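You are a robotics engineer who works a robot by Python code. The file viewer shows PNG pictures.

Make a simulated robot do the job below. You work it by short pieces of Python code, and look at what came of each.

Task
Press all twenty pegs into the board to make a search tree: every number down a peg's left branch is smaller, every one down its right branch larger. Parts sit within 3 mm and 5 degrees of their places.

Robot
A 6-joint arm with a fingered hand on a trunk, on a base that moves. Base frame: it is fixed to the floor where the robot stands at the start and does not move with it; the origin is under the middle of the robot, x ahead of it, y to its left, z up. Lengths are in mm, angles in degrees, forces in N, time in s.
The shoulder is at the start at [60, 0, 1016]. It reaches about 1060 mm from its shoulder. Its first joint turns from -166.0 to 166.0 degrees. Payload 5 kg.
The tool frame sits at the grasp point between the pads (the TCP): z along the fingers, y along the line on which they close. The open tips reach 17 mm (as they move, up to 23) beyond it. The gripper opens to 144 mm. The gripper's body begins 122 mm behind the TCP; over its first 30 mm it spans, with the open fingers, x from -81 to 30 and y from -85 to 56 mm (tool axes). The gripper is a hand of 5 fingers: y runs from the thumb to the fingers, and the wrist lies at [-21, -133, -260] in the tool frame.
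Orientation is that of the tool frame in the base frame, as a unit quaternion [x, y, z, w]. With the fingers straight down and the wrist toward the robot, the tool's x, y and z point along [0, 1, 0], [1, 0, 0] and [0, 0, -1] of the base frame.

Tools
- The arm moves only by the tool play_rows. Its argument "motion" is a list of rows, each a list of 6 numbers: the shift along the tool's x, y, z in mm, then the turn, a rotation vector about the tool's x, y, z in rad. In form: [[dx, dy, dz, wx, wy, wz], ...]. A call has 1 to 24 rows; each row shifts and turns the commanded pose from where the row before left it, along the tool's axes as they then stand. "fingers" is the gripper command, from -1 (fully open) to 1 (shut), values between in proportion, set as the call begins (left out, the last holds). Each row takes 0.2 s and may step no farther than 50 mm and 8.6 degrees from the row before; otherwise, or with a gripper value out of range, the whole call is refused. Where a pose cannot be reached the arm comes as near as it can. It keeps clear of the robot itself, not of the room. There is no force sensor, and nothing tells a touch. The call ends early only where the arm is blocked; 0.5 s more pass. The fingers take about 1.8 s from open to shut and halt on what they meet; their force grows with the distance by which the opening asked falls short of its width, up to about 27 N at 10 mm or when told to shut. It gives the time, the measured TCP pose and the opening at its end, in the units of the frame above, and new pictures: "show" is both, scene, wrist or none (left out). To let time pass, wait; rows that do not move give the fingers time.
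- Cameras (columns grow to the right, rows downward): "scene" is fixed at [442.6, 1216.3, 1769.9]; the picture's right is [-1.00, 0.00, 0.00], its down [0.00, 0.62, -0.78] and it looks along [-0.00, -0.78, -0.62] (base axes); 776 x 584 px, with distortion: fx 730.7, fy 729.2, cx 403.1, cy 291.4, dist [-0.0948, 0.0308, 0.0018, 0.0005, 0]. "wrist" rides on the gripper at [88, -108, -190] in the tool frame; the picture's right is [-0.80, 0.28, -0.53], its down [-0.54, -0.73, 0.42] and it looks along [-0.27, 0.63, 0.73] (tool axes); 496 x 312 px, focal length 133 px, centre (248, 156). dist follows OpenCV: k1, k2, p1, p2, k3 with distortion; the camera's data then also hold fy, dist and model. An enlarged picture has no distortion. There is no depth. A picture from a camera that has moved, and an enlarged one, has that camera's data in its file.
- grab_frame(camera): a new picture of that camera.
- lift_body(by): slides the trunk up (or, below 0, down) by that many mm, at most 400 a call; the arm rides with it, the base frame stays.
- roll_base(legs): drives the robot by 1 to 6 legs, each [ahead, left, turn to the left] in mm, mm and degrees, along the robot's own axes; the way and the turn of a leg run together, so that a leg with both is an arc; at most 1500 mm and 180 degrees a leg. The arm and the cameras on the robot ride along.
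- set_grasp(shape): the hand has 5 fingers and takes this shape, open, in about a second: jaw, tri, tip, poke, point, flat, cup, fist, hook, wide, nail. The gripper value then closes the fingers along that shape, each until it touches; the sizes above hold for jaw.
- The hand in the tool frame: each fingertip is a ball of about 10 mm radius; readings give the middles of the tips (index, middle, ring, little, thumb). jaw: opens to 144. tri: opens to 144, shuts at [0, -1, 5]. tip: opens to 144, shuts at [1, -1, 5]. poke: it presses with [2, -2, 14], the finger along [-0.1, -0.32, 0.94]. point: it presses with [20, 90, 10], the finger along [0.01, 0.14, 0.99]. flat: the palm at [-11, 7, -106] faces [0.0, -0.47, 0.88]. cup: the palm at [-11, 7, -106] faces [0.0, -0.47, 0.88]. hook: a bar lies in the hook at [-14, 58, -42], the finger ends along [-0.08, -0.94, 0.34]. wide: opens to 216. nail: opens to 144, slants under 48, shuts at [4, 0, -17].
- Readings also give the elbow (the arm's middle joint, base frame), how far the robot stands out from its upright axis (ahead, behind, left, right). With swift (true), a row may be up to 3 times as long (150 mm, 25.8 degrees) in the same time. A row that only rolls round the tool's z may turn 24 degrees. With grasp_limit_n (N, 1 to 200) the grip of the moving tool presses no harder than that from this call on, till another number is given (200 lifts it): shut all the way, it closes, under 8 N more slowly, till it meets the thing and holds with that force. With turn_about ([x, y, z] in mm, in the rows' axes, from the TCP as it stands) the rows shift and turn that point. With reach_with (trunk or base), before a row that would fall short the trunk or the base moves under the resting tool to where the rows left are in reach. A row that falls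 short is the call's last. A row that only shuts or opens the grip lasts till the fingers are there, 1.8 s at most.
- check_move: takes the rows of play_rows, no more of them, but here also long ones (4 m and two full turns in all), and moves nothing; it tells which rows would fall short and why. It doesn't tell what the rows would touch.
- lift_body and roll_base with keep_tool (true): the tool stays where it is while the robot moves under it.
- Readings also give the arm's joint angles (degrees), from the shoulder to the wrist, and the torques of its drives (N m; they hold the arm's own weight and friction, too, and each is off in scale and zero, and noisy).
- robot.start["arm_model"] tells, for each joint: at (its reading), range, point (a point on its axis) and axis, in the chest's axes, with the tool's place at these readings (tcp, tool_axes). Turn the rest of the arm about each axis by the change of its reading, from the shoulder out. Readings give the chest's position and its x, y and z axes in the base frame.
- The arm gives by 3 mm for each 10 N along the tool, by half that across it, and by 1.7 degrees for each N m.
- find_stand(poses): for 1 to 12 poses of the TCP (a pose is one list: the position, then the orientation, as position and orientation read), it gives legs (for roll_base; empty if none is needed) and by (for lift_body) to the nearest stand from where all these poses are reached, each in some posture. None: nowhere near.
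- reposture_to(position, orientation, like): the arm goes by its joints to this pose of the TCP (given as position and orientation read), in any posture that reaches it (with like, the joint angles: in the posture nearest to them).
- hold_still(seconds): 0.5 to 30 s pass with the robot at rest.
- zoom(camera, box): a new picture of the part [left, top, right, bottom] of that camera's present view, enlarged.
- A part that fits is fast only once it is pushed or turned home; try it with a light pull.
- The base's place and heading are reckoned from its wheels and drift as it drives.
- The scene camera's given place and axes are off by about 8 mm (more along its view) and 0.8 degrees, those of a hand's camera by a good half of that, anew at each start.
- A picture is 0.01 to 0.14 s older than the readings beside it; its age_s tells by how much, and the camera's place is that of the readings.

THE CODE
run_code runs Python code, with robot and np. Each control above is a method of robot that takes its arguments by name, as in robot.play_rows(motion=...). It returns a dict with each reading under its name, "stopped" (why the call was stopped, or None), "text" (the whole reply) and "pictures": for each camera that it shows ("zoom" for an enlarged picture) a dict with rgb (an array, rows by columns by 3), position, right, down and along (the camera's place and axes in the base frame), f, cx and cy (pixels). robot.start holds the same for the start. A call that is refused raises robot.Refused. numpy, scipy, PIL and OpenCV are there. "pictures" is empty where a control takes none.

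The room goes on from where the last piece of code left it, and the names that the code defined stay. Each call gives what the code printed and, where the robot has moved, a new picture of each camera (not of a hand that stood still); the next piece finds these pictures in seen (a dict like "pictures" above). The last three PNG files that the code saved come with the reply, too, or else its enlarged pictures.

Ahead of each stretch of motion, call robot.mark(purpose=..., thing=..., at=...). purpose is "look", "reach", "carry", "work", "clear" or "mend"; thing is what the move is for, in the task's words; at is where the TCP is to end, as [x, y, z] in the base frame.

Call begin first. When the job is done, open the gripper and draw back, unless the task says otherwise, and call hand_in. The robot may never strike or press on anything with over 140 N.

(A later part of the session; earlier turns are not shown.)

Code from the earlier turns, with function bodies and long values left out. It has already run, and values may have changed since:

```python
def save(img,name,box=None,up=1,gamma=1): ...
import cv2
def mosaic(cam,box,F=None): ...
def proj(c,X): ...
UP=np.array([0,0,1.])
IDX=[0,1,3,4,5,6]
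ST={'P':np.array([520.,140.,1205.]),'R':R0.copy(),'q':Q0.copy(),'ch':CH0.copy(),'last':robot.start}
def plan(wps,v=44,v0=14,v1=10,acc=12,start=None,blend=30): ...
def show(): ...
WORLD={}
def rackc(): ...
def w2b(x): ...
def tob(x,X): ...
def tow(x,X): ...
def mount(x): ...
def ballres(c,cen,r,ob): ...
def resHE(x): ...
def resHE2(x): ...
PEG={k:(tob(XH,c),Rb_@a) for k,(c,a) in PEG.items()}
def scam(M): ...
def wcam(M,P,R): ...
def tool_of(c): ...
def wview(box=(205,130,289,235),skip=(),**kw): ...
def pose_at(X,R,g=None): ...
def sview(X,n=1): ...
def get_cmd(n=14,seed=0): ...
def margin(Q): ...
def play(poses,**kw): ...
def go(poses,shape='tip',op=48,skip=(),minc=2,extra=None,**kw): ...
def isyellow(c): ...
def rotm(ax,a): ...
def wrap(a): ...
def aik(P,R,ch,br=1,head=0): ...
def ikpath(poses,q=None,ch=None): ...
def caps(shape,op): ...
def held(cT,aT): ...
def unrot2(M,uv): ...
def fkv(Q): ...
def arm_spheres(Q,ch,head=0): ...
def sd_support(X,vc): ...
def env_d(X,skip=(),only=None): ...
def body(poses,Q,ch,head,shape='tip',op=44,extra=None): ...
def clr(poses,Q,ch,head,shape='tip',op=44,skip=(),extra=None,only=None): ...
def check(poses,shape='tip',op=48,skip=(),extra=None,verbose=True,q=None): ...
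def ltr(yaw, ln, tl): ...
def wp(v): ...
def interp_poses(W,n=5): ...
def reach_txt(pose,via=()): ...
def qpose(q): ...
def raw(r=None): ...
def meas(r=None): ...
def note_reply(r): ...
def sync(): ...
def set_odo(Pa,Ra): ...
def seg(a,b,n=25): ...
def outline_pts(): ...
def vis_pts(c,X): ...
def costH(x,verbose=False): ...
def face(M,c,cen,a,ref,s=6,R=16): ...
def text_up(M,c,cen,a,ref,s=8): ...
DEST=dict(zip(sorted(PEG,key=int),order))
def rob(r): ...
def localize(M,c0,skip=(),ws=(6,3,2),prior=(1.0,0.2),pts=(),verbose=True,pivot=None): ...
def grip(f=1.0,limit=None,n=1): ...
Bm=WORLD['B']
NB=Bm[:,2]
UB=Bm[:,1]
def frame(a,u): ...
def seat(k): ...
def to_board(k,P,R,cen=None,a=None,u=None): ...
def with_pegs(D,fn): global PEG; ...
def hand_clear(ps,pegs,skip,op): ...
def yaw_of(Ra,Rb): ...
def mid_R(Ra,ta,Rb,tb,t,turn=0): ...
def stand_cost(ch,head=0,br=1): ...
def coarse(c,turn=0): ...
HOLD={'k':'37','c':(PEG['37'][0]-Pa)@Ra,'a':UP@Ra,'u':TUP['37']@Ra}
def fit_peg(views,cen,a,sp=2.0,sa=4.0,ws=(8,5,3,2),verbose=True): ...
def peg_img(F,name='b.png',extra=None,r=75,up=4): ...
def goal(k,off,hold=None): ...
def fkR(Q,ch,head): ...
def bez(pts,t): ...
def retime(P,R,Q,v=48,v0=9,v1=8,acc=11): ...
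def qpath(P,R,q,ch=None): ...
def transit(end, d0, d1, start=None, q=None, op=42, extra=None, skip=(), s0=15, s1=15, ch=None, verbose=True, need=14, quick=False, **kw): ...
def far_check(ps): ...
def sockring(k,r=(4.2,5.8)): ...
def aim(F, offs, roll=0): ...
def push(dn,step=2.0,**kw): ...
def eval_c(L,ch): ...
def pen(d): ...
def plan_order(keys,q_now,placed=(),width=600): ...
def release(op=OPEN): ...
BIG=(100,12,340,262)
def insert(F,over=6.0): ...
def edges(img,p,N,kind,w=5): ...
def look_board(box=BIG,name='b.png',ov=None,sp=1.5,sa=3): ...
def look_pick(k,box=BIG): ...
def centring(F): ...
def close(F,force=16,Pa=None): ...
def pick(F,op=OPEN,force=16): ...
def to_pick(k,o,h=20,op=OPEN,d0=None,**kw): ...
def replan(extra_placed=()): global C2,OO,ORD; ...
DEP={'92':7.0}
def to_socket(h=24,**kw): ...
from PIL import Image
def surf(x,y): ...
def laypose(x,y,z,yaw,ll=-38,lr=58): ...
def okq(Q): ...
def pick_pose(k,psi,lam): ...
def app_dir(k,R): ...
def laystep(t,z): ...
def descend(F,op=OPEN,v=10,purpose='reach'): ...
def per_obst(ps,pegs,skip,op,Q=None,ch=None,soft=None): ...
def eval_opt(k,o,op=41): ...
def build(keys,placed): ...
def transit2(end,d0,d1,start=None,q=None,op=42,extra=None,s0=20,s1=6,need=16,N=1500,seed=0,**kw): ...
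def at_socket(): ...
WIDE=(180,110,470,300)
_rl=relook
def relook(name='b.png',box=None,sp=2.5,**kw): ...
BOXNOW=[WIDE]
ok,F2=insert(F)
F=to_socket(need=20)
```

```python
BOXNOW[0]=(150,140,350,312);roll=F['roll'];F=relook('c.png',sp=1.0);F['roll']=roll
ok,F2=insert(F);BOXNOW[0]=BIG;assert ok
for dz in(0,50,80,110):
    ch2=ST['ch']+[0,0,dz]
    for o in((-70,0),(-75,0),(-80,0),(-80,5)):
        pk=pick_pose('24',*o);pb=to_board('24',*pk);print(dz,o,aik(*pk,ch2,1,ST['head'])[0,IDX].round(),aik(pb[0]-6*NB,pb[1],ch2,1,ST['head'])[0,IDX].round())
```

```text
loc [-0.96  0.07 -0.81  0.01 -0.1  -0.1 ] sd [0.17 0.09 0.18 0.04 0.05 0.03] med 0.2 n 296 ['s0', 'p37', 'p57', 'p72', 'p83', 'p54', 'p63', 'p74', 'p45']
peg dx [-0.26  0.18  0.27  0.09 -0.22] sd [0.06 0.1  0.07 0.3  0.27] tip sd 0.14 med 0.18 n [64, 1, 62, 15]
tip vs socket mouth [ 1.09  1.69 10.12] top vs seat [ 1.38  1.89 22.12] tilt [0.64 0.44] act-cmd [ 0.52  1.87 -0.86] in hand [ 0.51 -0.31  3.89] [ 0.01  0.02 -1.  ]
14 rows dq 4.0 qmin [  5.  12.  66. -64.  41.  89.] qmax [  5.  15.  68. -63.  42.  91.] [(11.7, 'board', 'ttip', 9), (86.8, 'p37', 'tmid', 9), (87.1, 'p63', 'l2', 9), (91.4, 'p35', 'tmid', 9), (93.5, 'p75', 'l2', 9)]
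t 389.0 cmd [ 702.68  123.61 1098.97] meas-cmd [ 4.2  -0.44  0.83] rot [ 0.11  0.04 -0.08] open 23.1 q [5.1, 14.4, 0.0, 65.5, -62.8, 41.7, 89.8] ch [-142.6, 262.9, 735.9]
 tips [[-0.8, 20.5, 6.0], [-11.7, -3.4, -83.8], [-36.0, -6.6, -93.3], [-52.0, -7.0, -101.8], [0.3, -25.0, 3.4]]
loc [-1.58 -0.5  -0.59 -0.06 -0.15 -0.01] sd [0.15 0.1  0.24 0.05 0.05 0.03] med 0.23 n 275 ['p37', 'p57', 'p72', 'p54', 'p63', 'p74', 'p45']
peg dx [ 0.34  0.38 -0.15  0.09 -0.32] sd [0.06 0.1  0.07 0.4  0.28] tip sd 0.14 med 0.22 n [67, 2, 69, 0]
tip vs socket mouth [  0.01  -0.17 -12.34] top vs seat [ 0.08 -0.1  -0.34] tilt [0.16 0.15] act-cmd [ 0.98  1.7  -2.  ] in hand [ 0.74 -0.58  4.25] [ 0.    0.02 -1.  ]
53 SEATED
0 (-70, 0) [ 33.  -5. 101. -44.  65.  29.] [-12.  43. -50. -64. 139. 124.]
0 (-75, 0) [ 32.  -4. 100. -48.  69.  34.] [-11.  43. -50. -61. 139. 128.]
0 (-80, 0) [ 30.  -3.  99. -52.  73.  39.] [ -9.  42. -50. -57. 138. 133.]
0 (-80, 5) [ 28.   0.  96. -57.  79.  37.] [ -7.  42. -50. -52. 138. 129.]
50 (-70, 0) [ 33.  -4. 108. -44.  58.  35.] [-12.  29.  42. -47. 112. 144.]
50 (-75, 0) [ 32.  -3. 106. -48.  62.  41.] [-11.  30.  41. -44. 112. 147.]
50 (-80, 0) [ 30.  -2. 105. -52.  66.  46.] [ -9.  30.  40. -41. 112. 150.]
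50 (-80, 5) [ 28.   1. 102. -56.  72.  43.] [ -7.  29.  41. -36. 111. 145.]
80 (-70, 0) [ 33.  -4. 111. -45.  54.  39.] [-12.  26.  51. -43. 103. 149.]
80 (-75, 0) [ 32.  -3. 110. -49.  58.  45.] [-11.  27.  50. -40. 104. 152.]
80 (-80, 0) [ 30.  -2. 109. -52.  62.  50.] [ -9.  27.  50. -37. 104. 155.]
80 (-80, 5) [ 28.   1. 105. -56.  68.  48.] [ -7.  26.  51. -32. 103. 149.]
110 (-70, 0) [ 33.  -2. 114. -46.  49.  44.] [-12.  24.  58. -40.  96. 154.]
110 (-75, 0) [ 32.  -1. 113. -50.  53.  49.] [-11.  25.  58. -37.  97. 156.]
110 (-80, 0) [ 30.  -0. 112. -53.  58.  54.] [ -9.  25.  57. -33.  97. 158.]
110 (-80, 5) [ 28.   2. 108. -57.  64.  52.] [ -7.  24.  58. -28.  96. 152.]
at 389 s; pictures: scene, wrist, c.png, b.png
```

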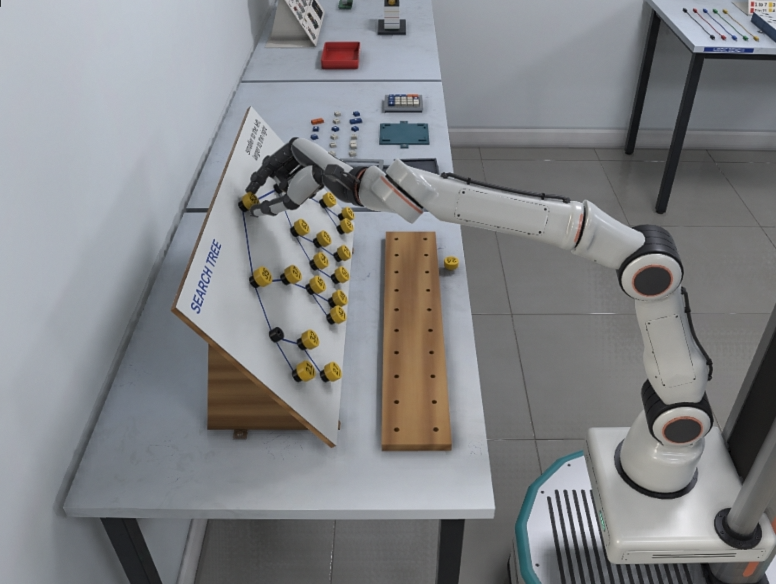

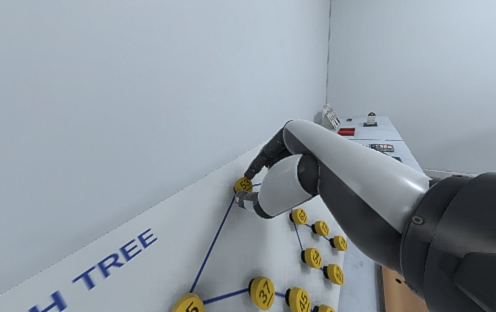

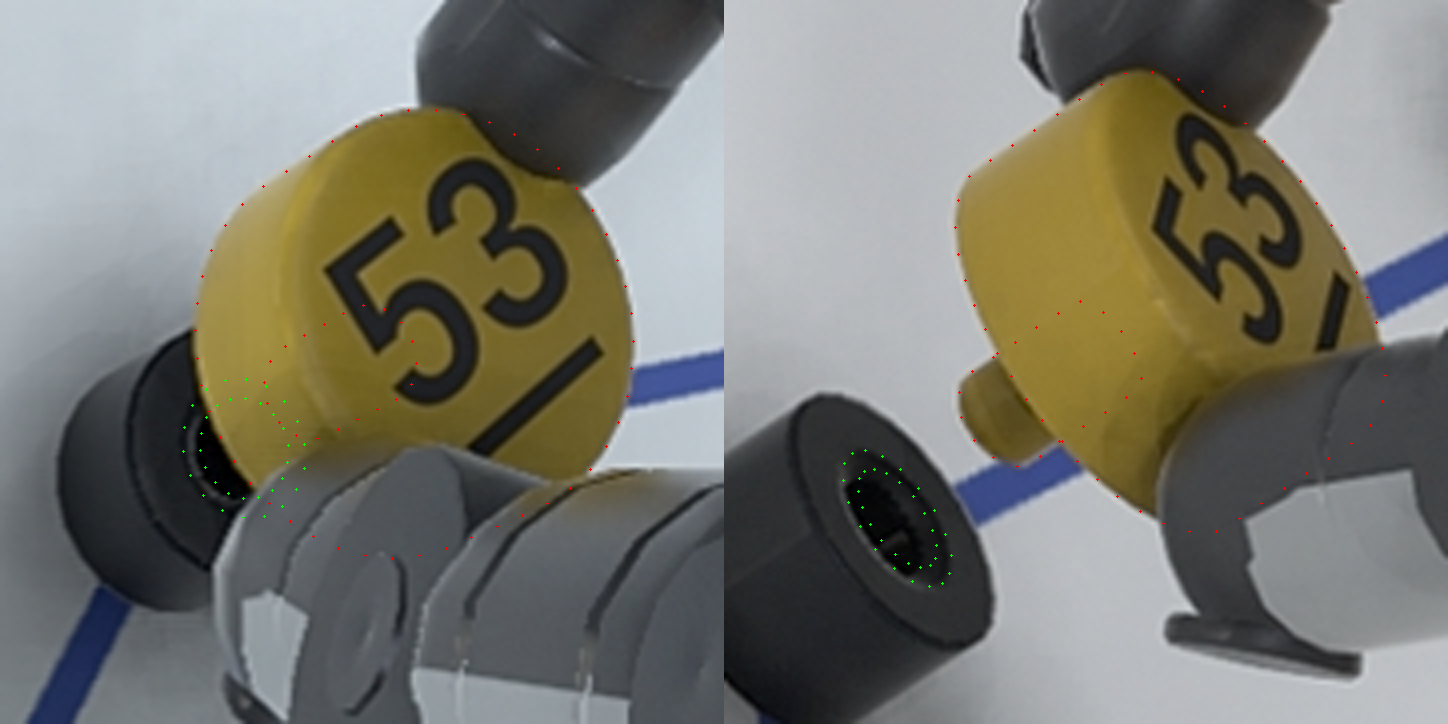

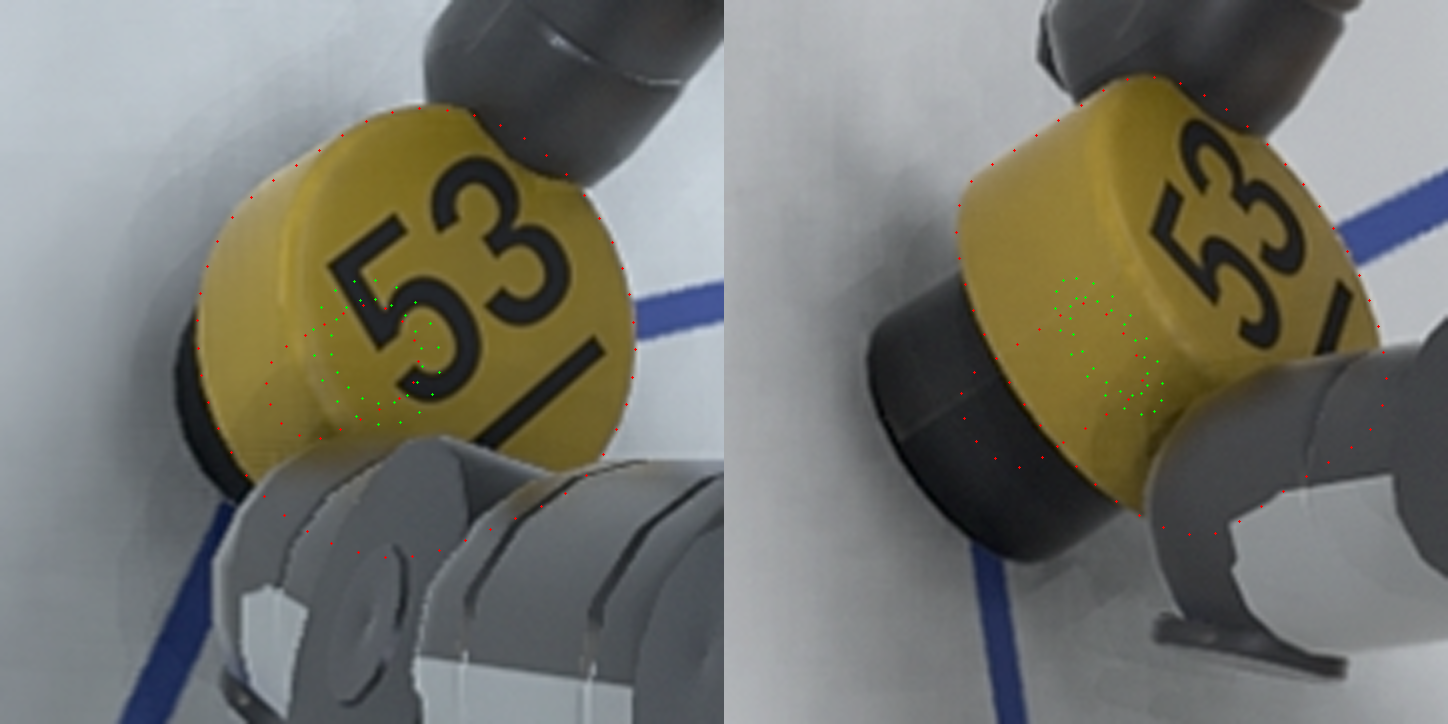

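```python
DEP['24']=5.5;release();F=to_pick('24',(-78,0),need=20)
```

```text
option ((12.3, 'rack', 13.1, 'table'), (11.3, 'board', 12.3, 'p32'), array([ 31.,  -3., 100., -50.,  71.,  37.]), array([-10.,  42., -50., -59., 139., 130.]))
transit 15 rows slack 1.0 mode 0 25 [0, 0, 0] margin 15 q6min 42 end q [ 31.  -3.  97. -51.  74.  35.] clr [  6.  17.  35.  73.  70.  92. 113.  82.  49.  22.  13.]
15 rows dq 5.1 qmin [  5.  -6.  67. -63.  42.  34.] qmax [ 31.  13.  97. -51.  75.  90.] [(8.8, 'p53', 'itip', 0), (11.7, 'p24', 'itip', 14), (21.5, 'rack', 'itip', 14), (21.9, 's0', 'itip', 0), (28.1, 'board', 'ttip', 0)]
t 394.9 cmd [342.35 -70.23 845.  ] meas-cmd [ 2.66 -1.46  2.5 ] rot [0.22 0.14 0.27] open 39.5 q [30.9, -2.8, 0.0, 96.0, -50.1, 74.2, 34.2] ch [-143.3, 262.6, 735.9]
 tips [[1.0, 31.5, 6.7], [-11.6, -4.8, -67.0], [-36.5, -9.9, -78.8], [-52.2, -12.0, -88.4], [0.4, -32.0, 5.0]]
loc [-0.44  1.19 -1.03 -0.12 -0.12  0.02] sd [0.16 0.23 0.34 0.12 0.12 0.09] med 0.25 n 118 ['p24', 'p92', 'p83']
peg dx [-0.09 -0.32 -0.52  0.42  0.46] sd [0.06 0.12 0.15 0.55 0.46] tip sd 0.19 med 0.2 n [79, 1, 49, 8]
act-cmd [ 2.22 -0.27  1.47] [0.1  0.02 0.28]
at 395 s; pictures: scene, wrist, a.png
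```

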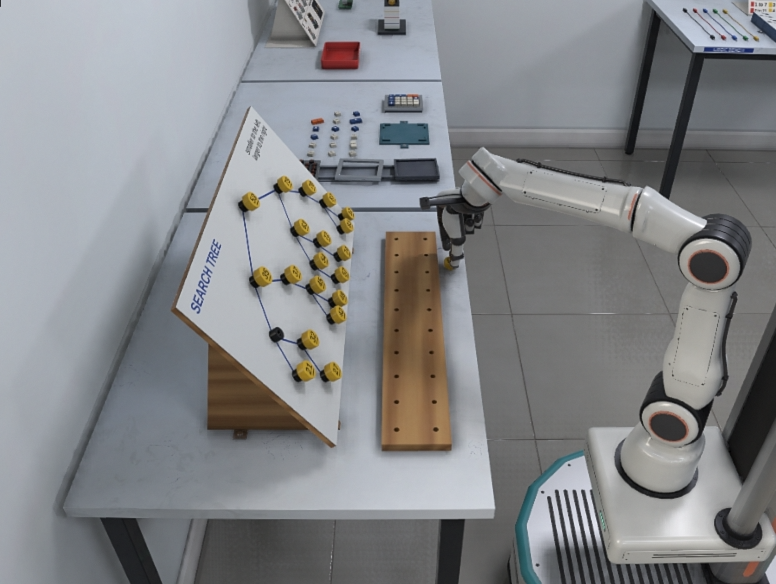

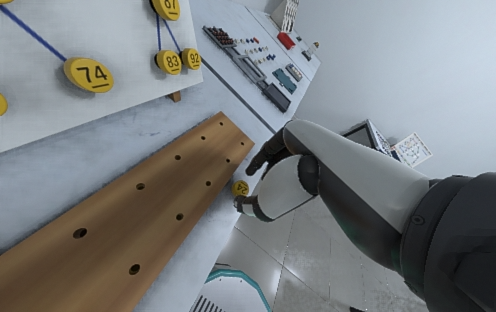

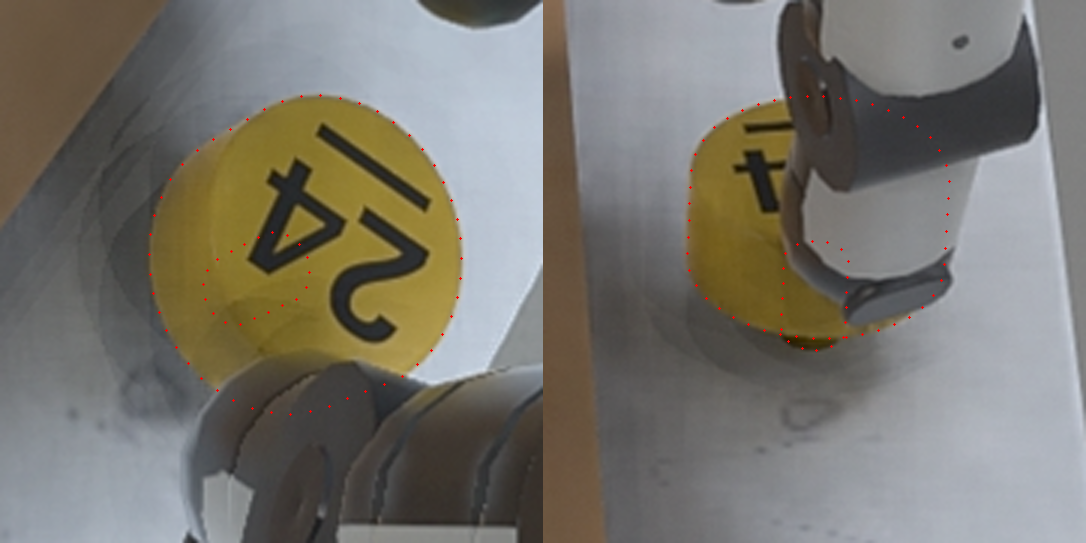

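```python
F=pick(F)
robot.mark(purpose='carry',thing='peg 24',at=(ST['P']+[0,0,75]).tolist());r=robot.lift_body(by=75);print(r['stopped']);P_b=ST['P'].copy();note_reply(r);sync();print(ST['P']-P_b);show()
```

```text
4 rows dq 1.8 qmin [ 31.  -4.  98. -50.  71.  36.] qmax [ 31.  -3. 100. -50.  73.  38.] [(6.2, 'p24', 'itip', 2), (8.6, 'table', 'itip', 3), (14.1, 'rack', 'itip', 3), (180.9, 'p83', 'iprox', 3), (182.4, 'p57', 'cam', 3)]
drift in descent [-0.78  0.13 -1.13] [[1.0, 31.5, 6.7], [0.4, -32.0, 5.0]]
loc [ 0.18  0.75 -0.74 -0.13 -0.13  0.06] sd [0.13 0.22 0.32 0.11 0.11 0.09] med 0.21 n 118 ['p24', 'p92', 'p83']
peg dx [-0.04 -0.18 -0.31  0.64  0.41] sd [0.05 0.13 0.16 0.51 0.57] tip sd 0.26 med 0.19 n [86, 0, 44, 0]
act-cmd [ 2.07 -0.57  0.63] [0.09 0.   0.33]
off the planned pinch (tool axes) [-0.21  0.27  0.84]
t 398.1 cmd [340.12 -69.96 823.53] meas-cmd [ 1.99 -1.33  1.47] rot [0.22 0.14 0.27] open 26.2 q [31.1, -3.1, 0.0, 99.4, -49.7, 70.8, 36.9] ch [-143.3, 262.6, 735.9]
 tips [[0.9, 21.9, 6.0], [-12.4, -4.9, -82.1], [-35.0, -6.8, -91.4], [-52.2, -7.7, -98.8], [-0.2, -25.0, 3.7]]
pinch width 46.9
peg dx [-0.09  0.47 -0.79  1.15  1.  ] sd [0.2  0.27 0.47 0.77 1.01] tip sd 0.58 med 0.16 n [71, 0]
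in hand [ 0.    0.31 -2.13] [-0.02  0.02 -1.  ]
None
get_cmd n 70 rms 0.5240844226753957
[ 2.15 -1.79 75.15]
t 399.6 cmd [342.27 -71.75 898.67] meas-cmd [-1.16 -0.44 -1.47] rot [0.15 0.22 0.27] open 26.2 q [31.2, -3.1, 0.0, 99.5, -49.7, 70.7, 37.0] ch [-144.1, 262.5, 811.3]
 tips [[0.9, 21.9, 6.0], [-11.7, -2.8, -83.4], [-36.2, -6.4, -92.0], [-52.5, -7.1, -100.4], [-0.2, -25.0, 3.7]]
at 400 s; pictures: scene, wrist, a.png, b.png
```

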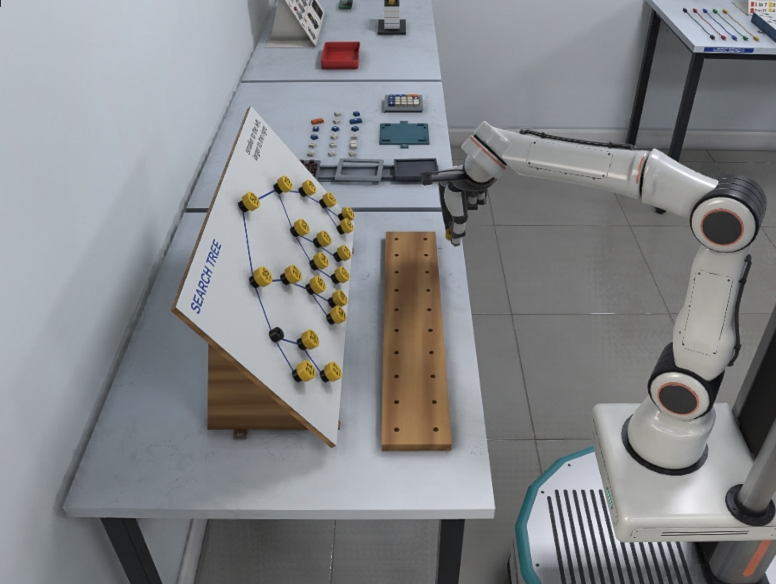

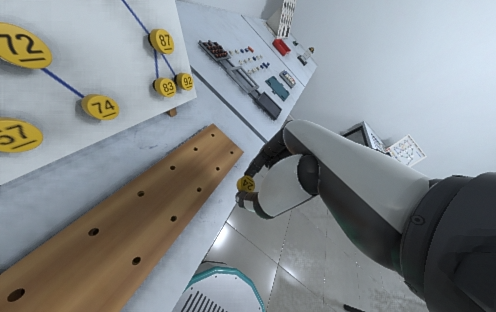

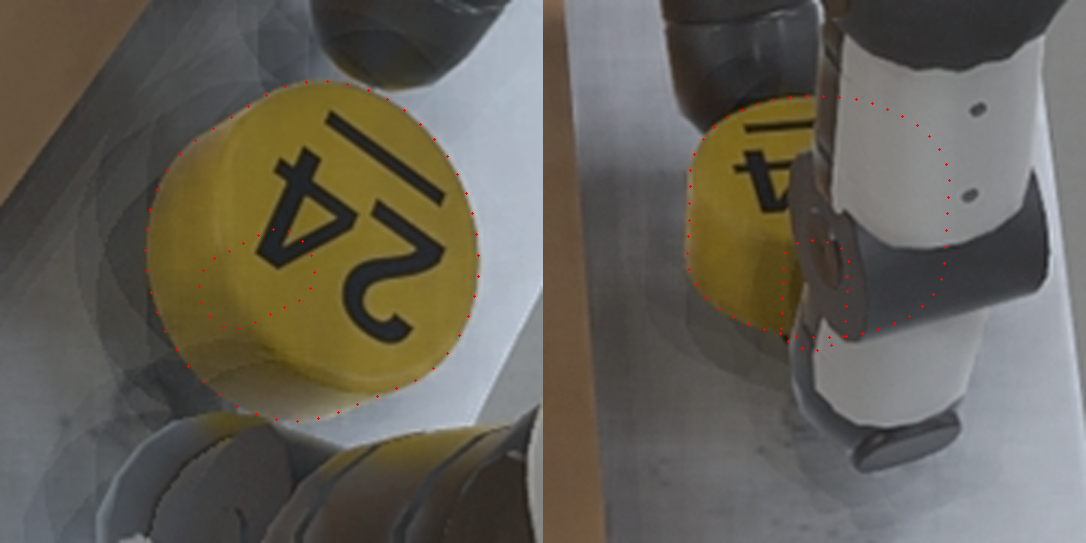

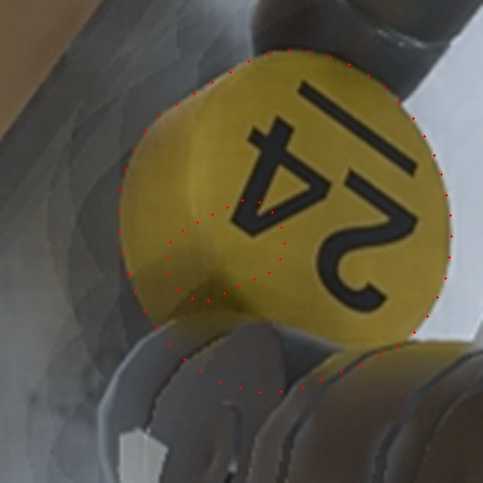

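```python
k='24';ex=held(HOLD['c'],HOLD['a']);hov=goal(k,24);d0=np.array([0.3,0.8,0.5]);d0/=np.linalg.norm(d0)
T=transit(hov,d0,NB,op=28,extra=ex,s0=6,s1=6,v0=12,v1=9,acc=12,need=22);assert T['slack']>-1.5 and far_check(T['ps'])
robot.mark(purpose='carry',thing='peg 24',at=hov[0].tolist());go(T['ps'],op=28,extra=ex,minc=3);show();F=at_socket()
```

```text
transit 17 rows slack 6.8 mode 1 25 [0, 0, 0] margin 18 q6min 71 end q [-10.  25.  50. -39. 108. 150.] clr [ 63.  66.  73.  87. 106. 101.  82.  55.  39.  24.  14.]
17 rows dq 10.2 qmin [-10.  -3.  50. -53.  72.  38.] qmax [ 30.  25.  99. -39. 115. 150.] [(11.8, 'sLL', 'held', 16), (26.0, 'board', 'held', 16), (31.4, 'p32', 'itip', 16), (35.0, 'p21', 'itip', 16), (43.7, 'sLLR', 'itip', 16)]
t 404.1 cmd [ 615.18  347.64 1005.43] meas-cmd [ 0.3   1.86 -0.03] rot [ 0.   -0.01  0.03] open 26.3 q [-9.8, 24.2, 0.0, 50.0, -39.0, 108.2, 150.1] ch [-142.9, 263.8, 811.5]
 tips [[-0.5, 21.7, 5.2], [-11.5, -3.5, -83.3], [-36.2, -6.4, -92.0], [-52.5, -7.1, -100.4], [0.8, -24.4, 3.1]]
loc [-0.41 -0.37  1.6  -0.07  0.07 -0.01] sd [0.09 0.04 0.12 0.02 0.05 0.02] med 0.19 n 437 ['sLL', 'p37', 'p35', 'p57', 'p54', 'p48', 'p27', 'p32', 'p74', 'p45', 'p42', 'p21']
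peg dx [ 0.21 -0.1  -0.14 -0.19 -1.4 ] sd [0.03 0.04 0.06 0.3  0.23] tip sd 0.09 med 0.16 n [76, 0, 70, 13]
tip vs socket mouth [-1.87  1.28 12.74] top vs seat [-1.25  1.22 24.73] tilt [ 1.38 -0.14] act-cmd [-1.49  1.23  0.98] in hand [ 0.25  0.34 -1.88] [ 0.    0.02 -1.  ]
text angle -3.028749964780094
at 404 s; pictures: scene, wrist, c.png
```

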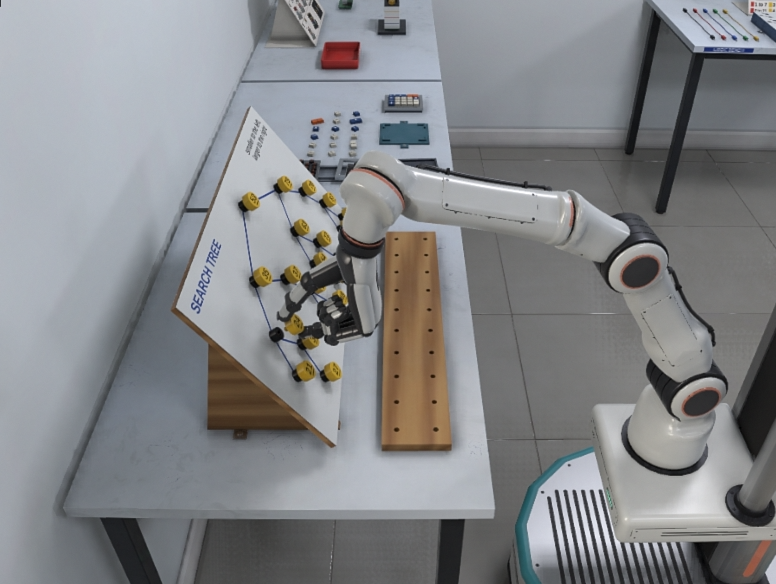

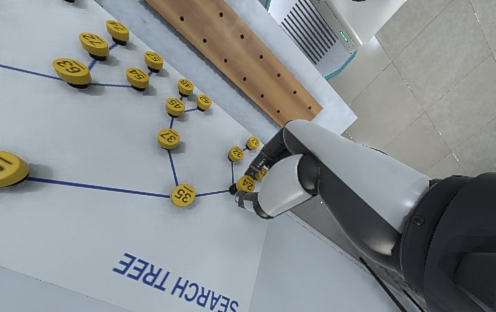

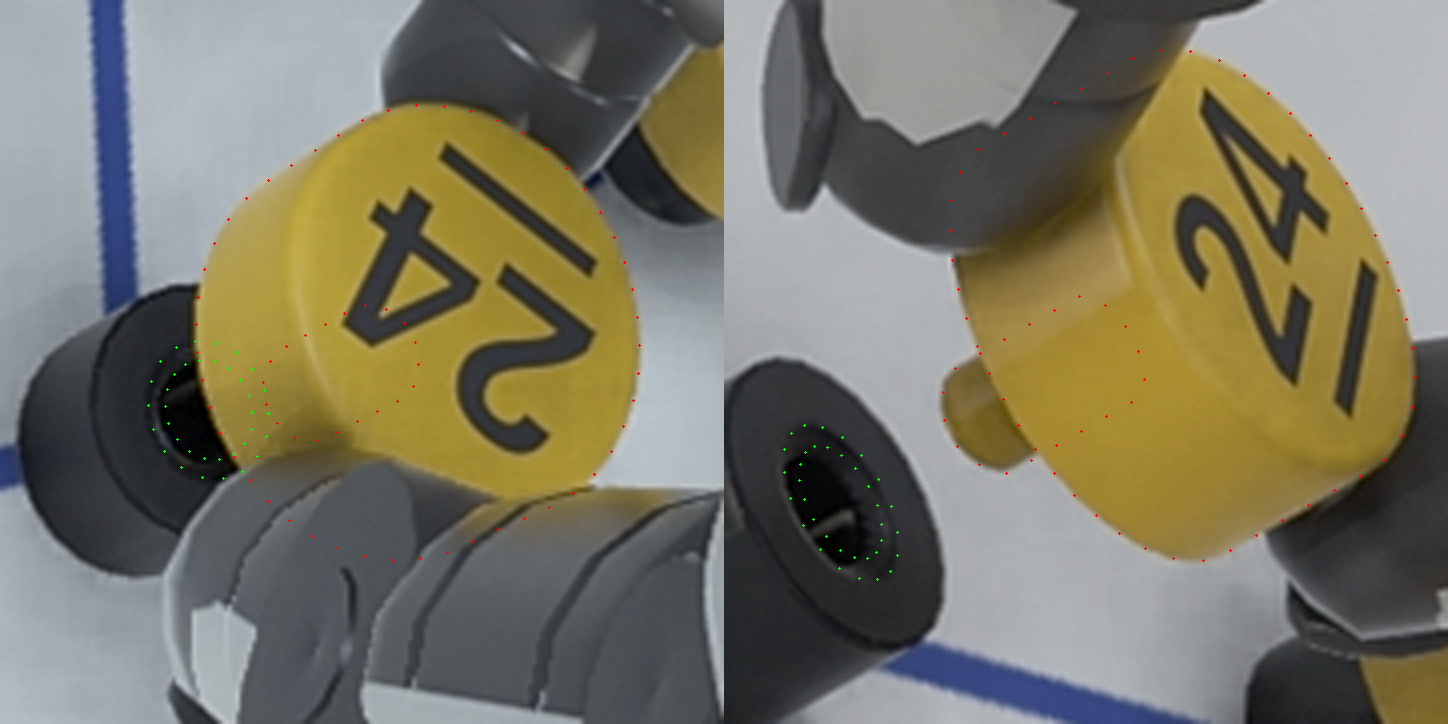

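```python
ok,F2=insert(F);assert ok
for name,(dP,rv) in {'back':(170*NB,[0,0,0]),'back-low':(np.array([-190,0,60.]),[0,0,0]),'back-left':(np.array([-190,60,70.]),[0,0,0])}.items():
    Pe=ST['P']+dP;q=aik(Pe,ST['R'],ST['ch'],1,ST['head']);print(name,Pe,q[0,IDX].round(),[t[:3] for t in clr([(Pe,ST['R'])],q,ST['ch'],ST['head'],op=100)[:2]])
```

```text
14 rows dq 3.3 qmin [-11.  25.  46. -42. 108. 150.] qmax [-10.  29.  49. -42. 108. 150.] [(4.1, 'board', 'ttip', 9), (11.2, 'p32', 'idip', 9), (21.6, 'sLLR', 'idip', 9), (27.1, 'p21', 'idip', 9), (28.0, 'suppL', 'ttip', 9)]
t 407.1 cmd [633.79 346.5  991.02] meas-cmd [-0.02  1.39  1.18] rot [-0.04  0.07 -0.17] open 25.6 q [-10.5, 28.1, 0.0, 46.5, -42.3, 108.5, 149.4] ch [-142.6, 263.9, 811.4]
 tips [[-0.5, 21.7, 5.2], [-11.5, -3.5, -83.3], [-36.2, -6.4, -92.0], [-52.5, -7.1, -100.4], [-0.6, -23.7, 3.9]]
loc [ 1.25 -0.7  -0.4  -0.01  0.08  0.07] sd [0.08 0.04 0.13 0.02 0.04 0.01] med 0.2 n 439 ['sLL', 'p37', 'p35', 'p57', 'p72', 'p54', 'p48', 'p27', 'p32', 'p74', 'p45', 'p42', 'p21']
peg dx [-0.14  0.87 -0.2  -0.19 -0.41] sd [0.03 0.04 0.07 0.36 0.26] tip sd 0.14 med 0.18 n [74, 0, 73, 0]
tip vs socket mouth [ -0.08  -0.   -12.32] top vs seat [ 0.07 -0.05 -0.32] tilt [ 0.33 -0.1 ] act-cmd [-0.68  1.35 -0.57] in hand [-0.6   0.49 -1.87] [ 0.01  0.03 -1.  ]
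24 SEATED
back [ 494.47  344.85 1088.42] [-14.   7.  61. -49. 119. 146.] [(154.9, 'p32', 'itip'), (157.3, 'p21', 'itip')]
back-low [ 443.79  346.5  1051.02] [-16.  -4.  79. -44. 109. 154.] [(174.4, 'rack', 'itip'), (174.5, 'p27', 'itip')]
back-left [ 443.79  406.5  1061.02] [-23.   0.  73. -48. 113. 159.] [(182.3, 'p21', 'itip'), (184.4, 'rack', 'itip')]
at 407 s; pictures: scene, wrist, b.png
```

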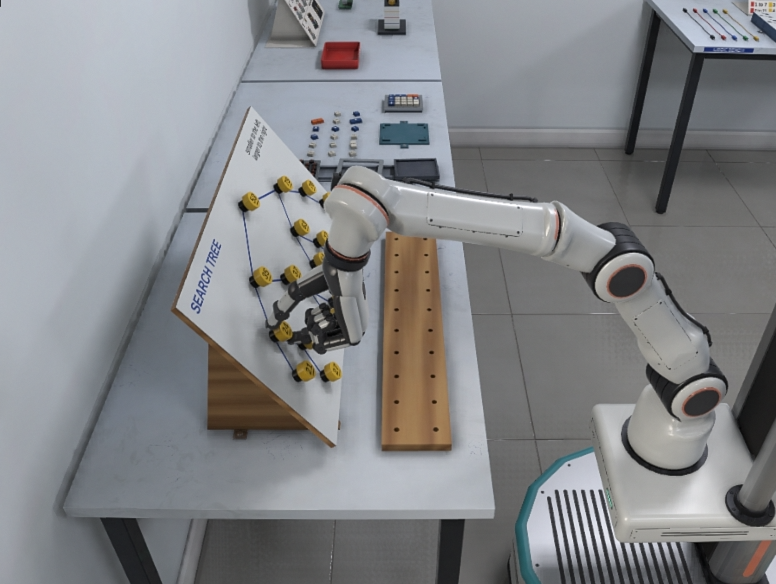

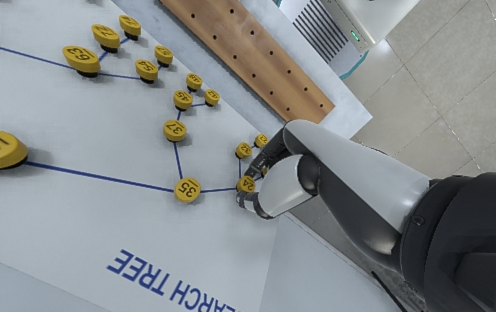

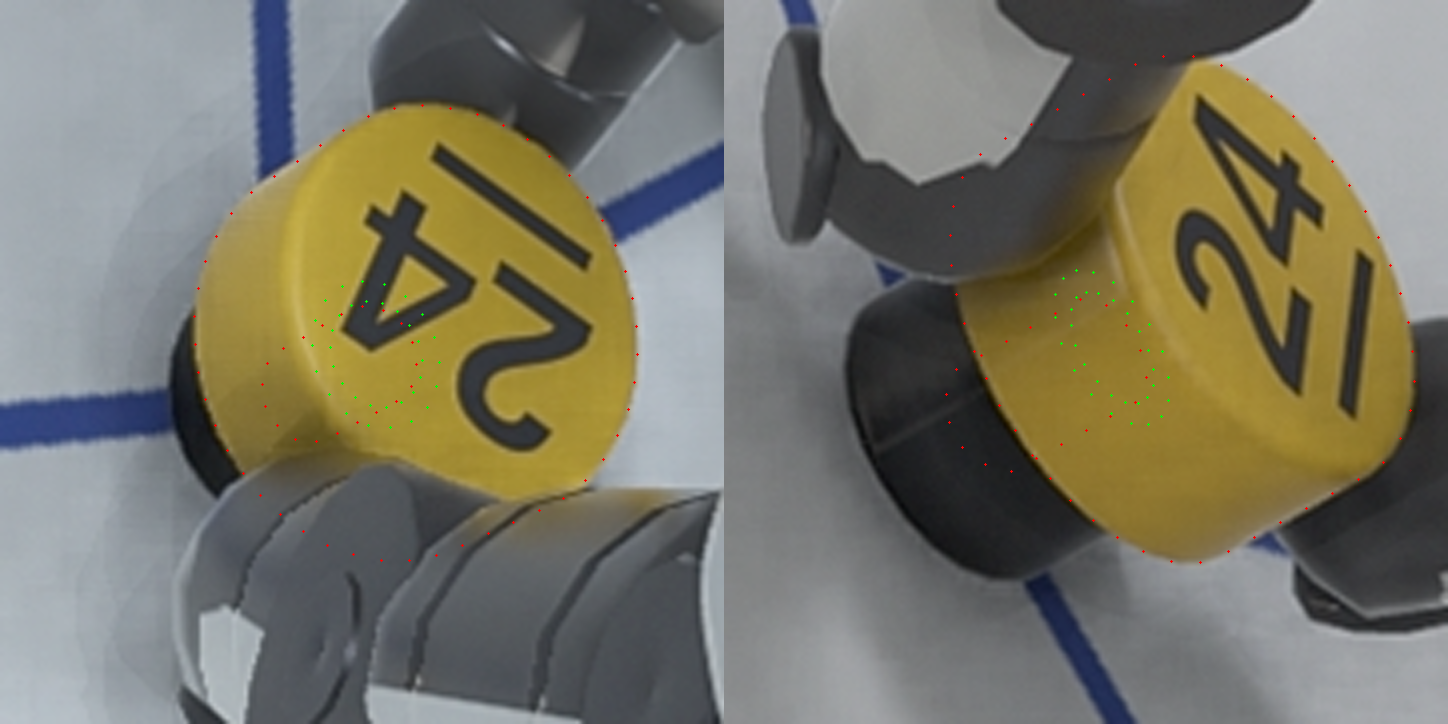

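```python
release();P0=ST['P'].copy();R0_=ST['R'].copy();Pe=P0+np.array([-200,-30,95.])
robot.mark(purpose='clear',thing='peg 24',at=Pe.tolist())
go(plan([(P0+42*NB,R0_)],v=30,v0=10,v1=20,acc=8),op=41,minc=1)
go(plan([(Pe,R0_)],v=44,v0=22,v1=10,acc=12),op=144,minc=5,fingers=-1.0);show()
```

```text
3 rows dq 2.4 qmin [-11.  22.  48. -43. 108. 150.] qmax [-11.  27.  53. -42. 109. 150.] [(4.9, 'p24', 'ttip', 0), (15.4, 'sLL', 'ttip', 0), (16.3, 'p32', 'idip', 0), (19.9, 'board', 'ttip', 0), (27.5, 'sLLR', 'itip', 0)]
7 rows dq 5.7 qmin [-12.  -4.  56. -46. 109. 146.] qmax [-11.  19.  74. -43. 115. 150.] [(46.5, 'p32', 'itip', 0), (54.2, 'p27', 'itip', 0), (57.2, 'p21', 'itip', 0), (61.1, 'sLLR', 'itip', 0), (68.7, 'sLLRL', 'itip', 0)]
t 411.7 cmd [ 433.79  316.5  1086.02] meas-cmd [-0.93  0.57  0.18] rot [-0.04  0.    0.01] open 135.0 q [-11.6, -4.3, 0.0, 74.1, -46.2, 115.5, 146.1] ch [-143.4, 263.7, 811.5]
 tips [[0.6, 80.3, 3.3], [-12.4, -5.8, -67.3], [-36.2, -9.5, -79.6], [-52.0, -10.5, -88.8], [0.6, -82.5, 2.7]]
at 412 s; pictures: scene, wrist
```

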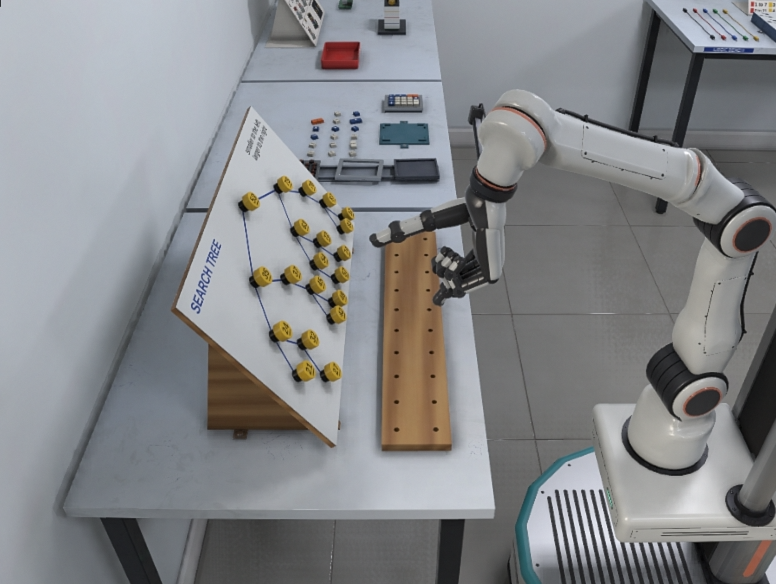

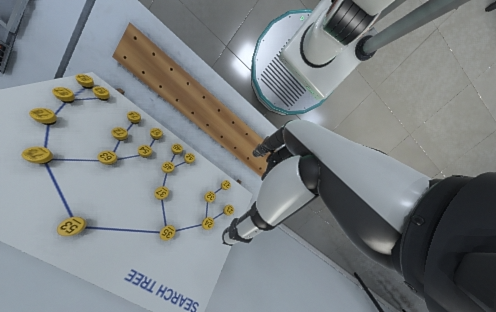

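```python
M=mosaic('wrist',(0,55,260,290));c,OB=localize(M,wcam(M,*meas()),ws=(12,6,3,2),prior=(1.5,0.2))
for k in sorted(DEST,key=int):
    Ms,csx=sview(PEG[k][0]);Fq=fit_peg([(M,c),(Ms,csx)],*PEG[k],sp=2,sa=4,verbose=False)
    ang_=[float(np.degrees(np.arctan2(-(u@Bm[:,0]),u@UB))) for u in(text_up(M,c,Fq['c'],Fq['a'],UB),text_up(Ms,csx,Fq['c'],Fq['a'],UB))]
    print(k,DEST[k].ljust(5),'top vs seat',(Fq['c']-seat(k))@Bm,'tilt',np.degrees(Fq['a']@Bm[:,:2]),'text',np.round(ang_,1),[len(o[2][0]) for o in Fq['obs']][::2])
bo=WORLD['bo'];s=2.2;xx,yy=np.meshgrid(np.arange(-335,335,1/s),np.arange(365,-5,-1/s));X=bo+xx[...,None]*Bm[:,0]+yy[...,None]*Bm[:,1]+27*NB
uv=proj(c,X.reshape(-1,3)).reshape(*xx.shape,2).astype(np.float32);save(cv2.remap(M['rgb'],uv[...,0],uv[...,1],cv2.INTER_CUBIC),'a.png',gamma=0.8)
S=mosaic('scene',(215,160,370,400));save(S['rgb'],'b.png')
Image.fromarray(np.hstack([robot.start['pictures']['scene']['rgb'],robot.grab_frame(camera='scene')['pictures']['scene']['rgb']])).save('c.png')
```

```text
loc [ 0.86  0.04  0.63 -0.07 -0.03 -0.14] sd [0.13 0.1  0.19 0.02 0.04 0.02] med 0.17 n 804 ['p37', 'p35', 'p57', 'p75', 'p72', 'p92', 'p83', 'p54', 'p63', 'p48', 'p87', 'p27', 'p78', 'p32', 'p74', 'p45', 'p42', 'p21', 'p53', 'p24']
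21 LLL   top vs seat [-0.09  0.16 -0.17] tilt [-0.06  0.06] text [1.5 1.8] [100, 100]
24 LL    top vs seat [-0.04  0.04 -0.25] tilt [ 0.25 -0.08] text [2.3 2.6] [100, 100]
27 LLRL  top vs seat [ 0.04  0.12 -0.15] tilt [ 0.18 -0.02] text [1.  1.1] [100, 100]
32 LLR   top vs seat [ 0.03  0.03 -0.27] tilt [ 0.23 -0.1 ] text [0.9 0.9] [100, 100]
35 L     top vs seat [ 0.01 -0.07 -0.19] tilt [ 0.56 -0.1 ] text [-1.2 -1.2] [100, 100]
37 LR    top vs seat [ 0.11 -0.07 -0.24] tilt [ 0.52 -0.12] text [-1.1 -1. ] [100, 100]
42 LRRL  top vs seat [ 0.04  0.15 -0.11] tilt [-0.07 -0.3 ] text [-1.1 -0.6] [100, 90]
45 LRR   top vs seat [ 0.08 -0.03 -0.32] tilt [ 0.2  -0.12] text [-1.6 -1.3] [100, 100]
48 LRRR  top vs seat [ 0.04  0.05 -0.15] tilt [ 0.19 -0.12] text [0.1 0. ] [100, 90]
53 0     top vs seat [ 0.1   0.03 -0.19] tilt [ 0.6  -0.14] text [-1.4 -1.4] [96, 100]
54 RLL   top vs seat [ 0.09 -0.08 -0.02] tilt [ 0.45 -0.37] text [-1.1 -1.1] [100, 100]
57 RLLR  top vs seat [-0.07  0.22 -0.03] tilt [-0.18  0.34] text [-0.1  0.4] [100, 100]
63 RL    top vs seat [ 0.02  0.04 -0.16] tilt [ 0.09 -0.05] text [0.  0.2] [100, 100]
72 RLR   top vs seat [-0.05  0.34 -0.03] tilt [-0.2  0.5] text [0.3 0.9] [100, 100]
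74 RLRR  top vs seat [ 0.17  0.04 -0.15] tilt [ 0.35 -0.29] text [-1.1 -0.7] [100, 100]
75 R     top vs seat [-0.39 -0.19  0.03] tilt [-1.  -0.4] text [0.4 0.6] [97, 100]
78 RR    top vs seat [-0.03  0.02 -0.15] tilt [-0.3   0.06] text [1. 1.] [100, 100]
83 RRRL  top vs seat [-0.13  0.17 -0.05] tilt [-0.48 -0.41] text [1.6 2. ] [100, 85]
87 RRR   top vs seat [-0.26  0.06 -0.02] tilt [-0.48  0.16] text [1.4 1.4] [100, 100]
92 RRRR  top vs seat [ 0.06 -0.22 -0.04] tilt [ 0.45 -0.73] text [-1.2 -1.2] [100, 84]
at 464 s; pictures: a.png, b.png, c.png
```

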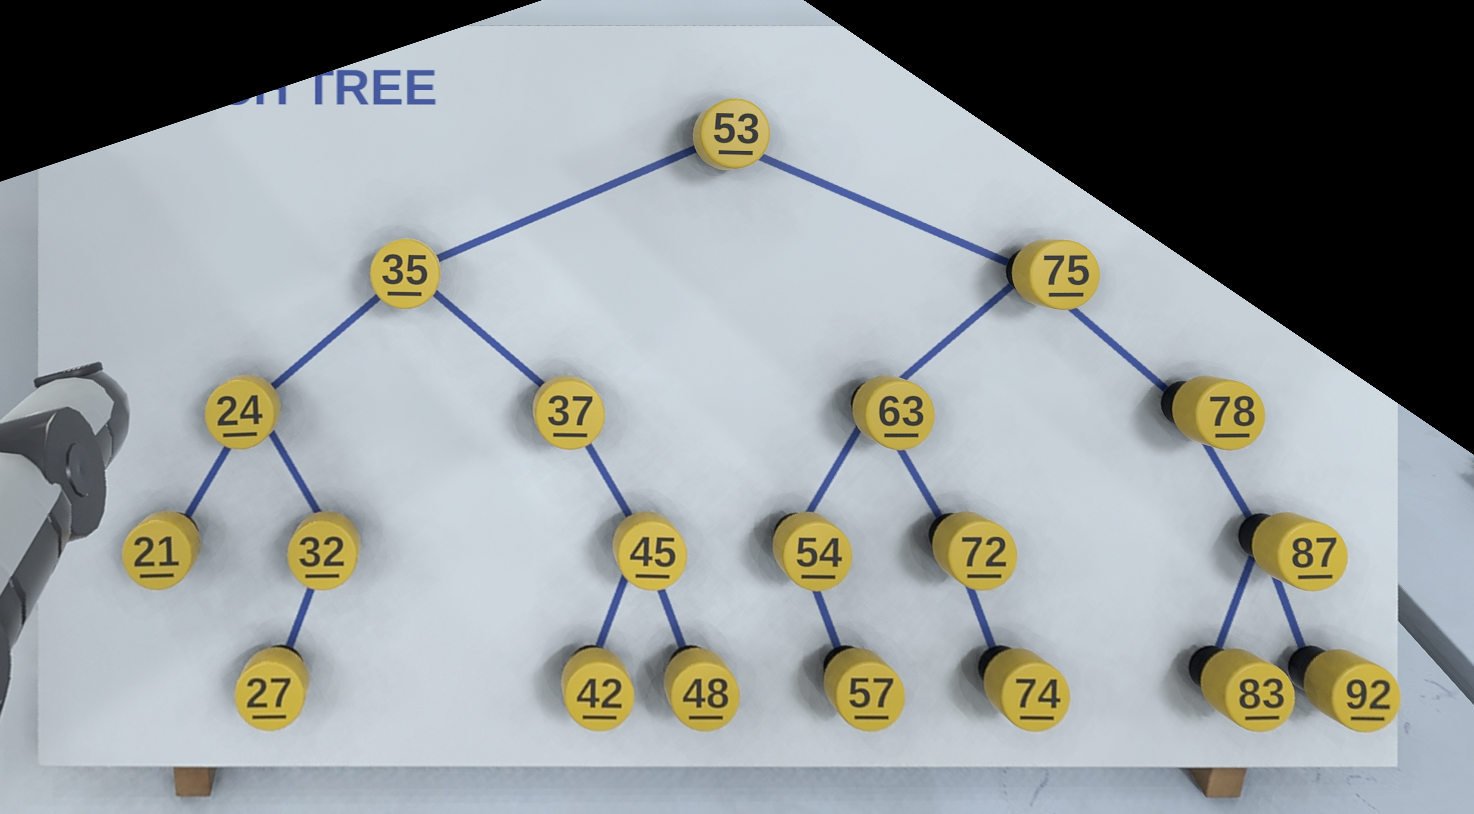

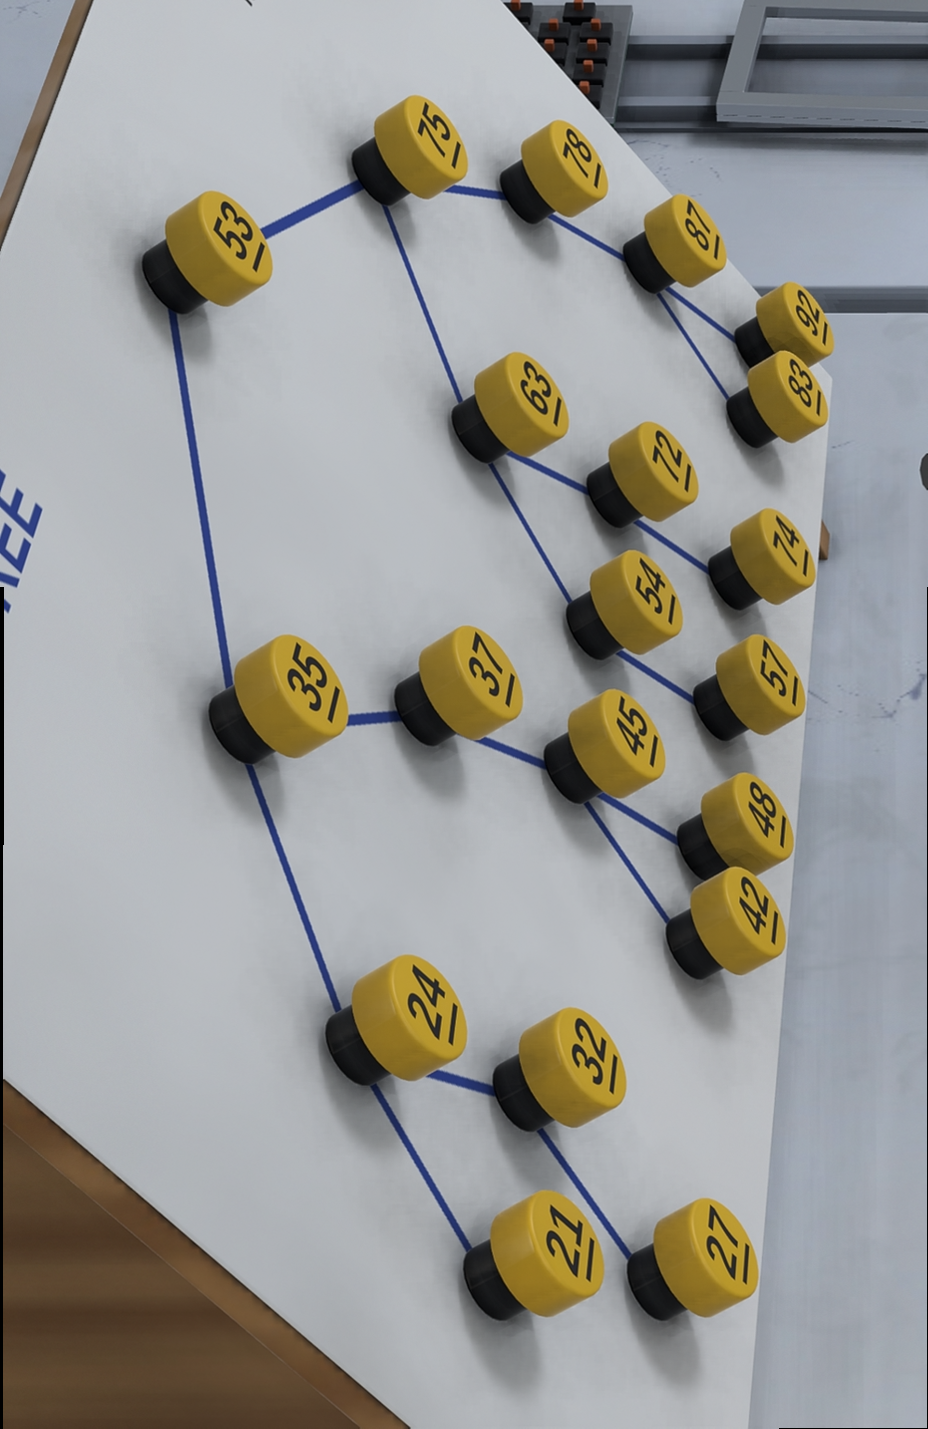

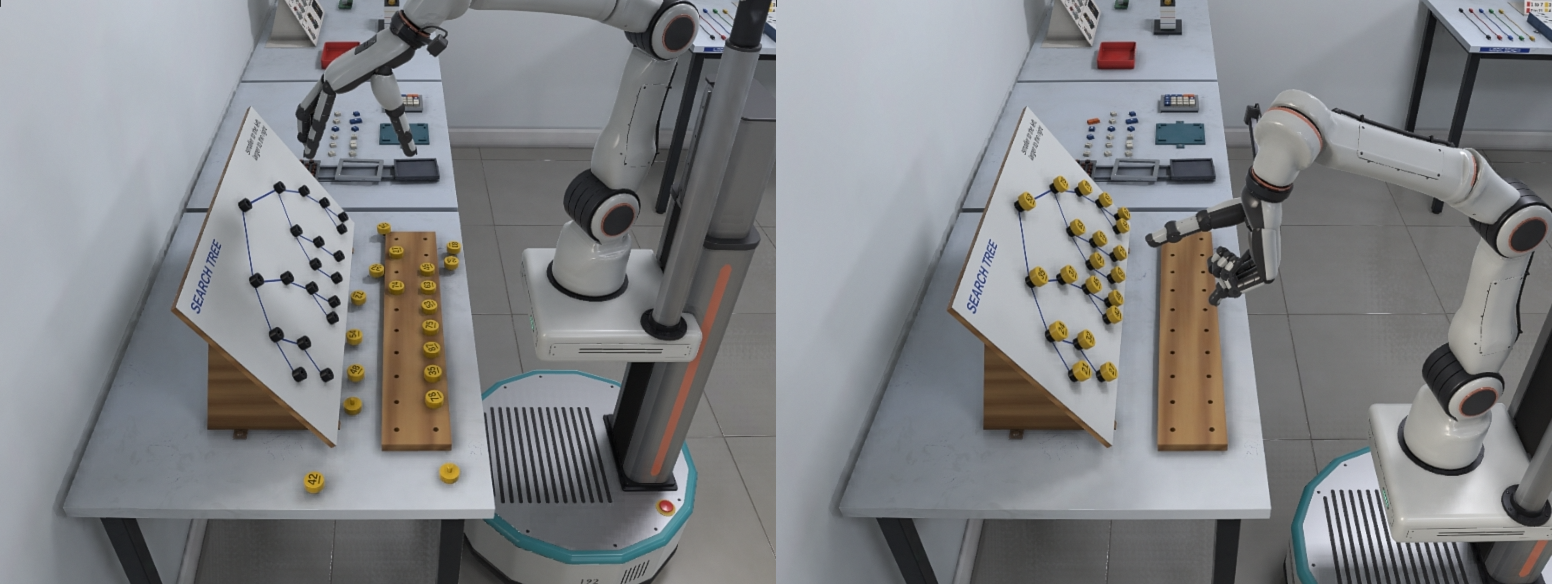

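Request:
hand_in()

```text
Handed in.
```

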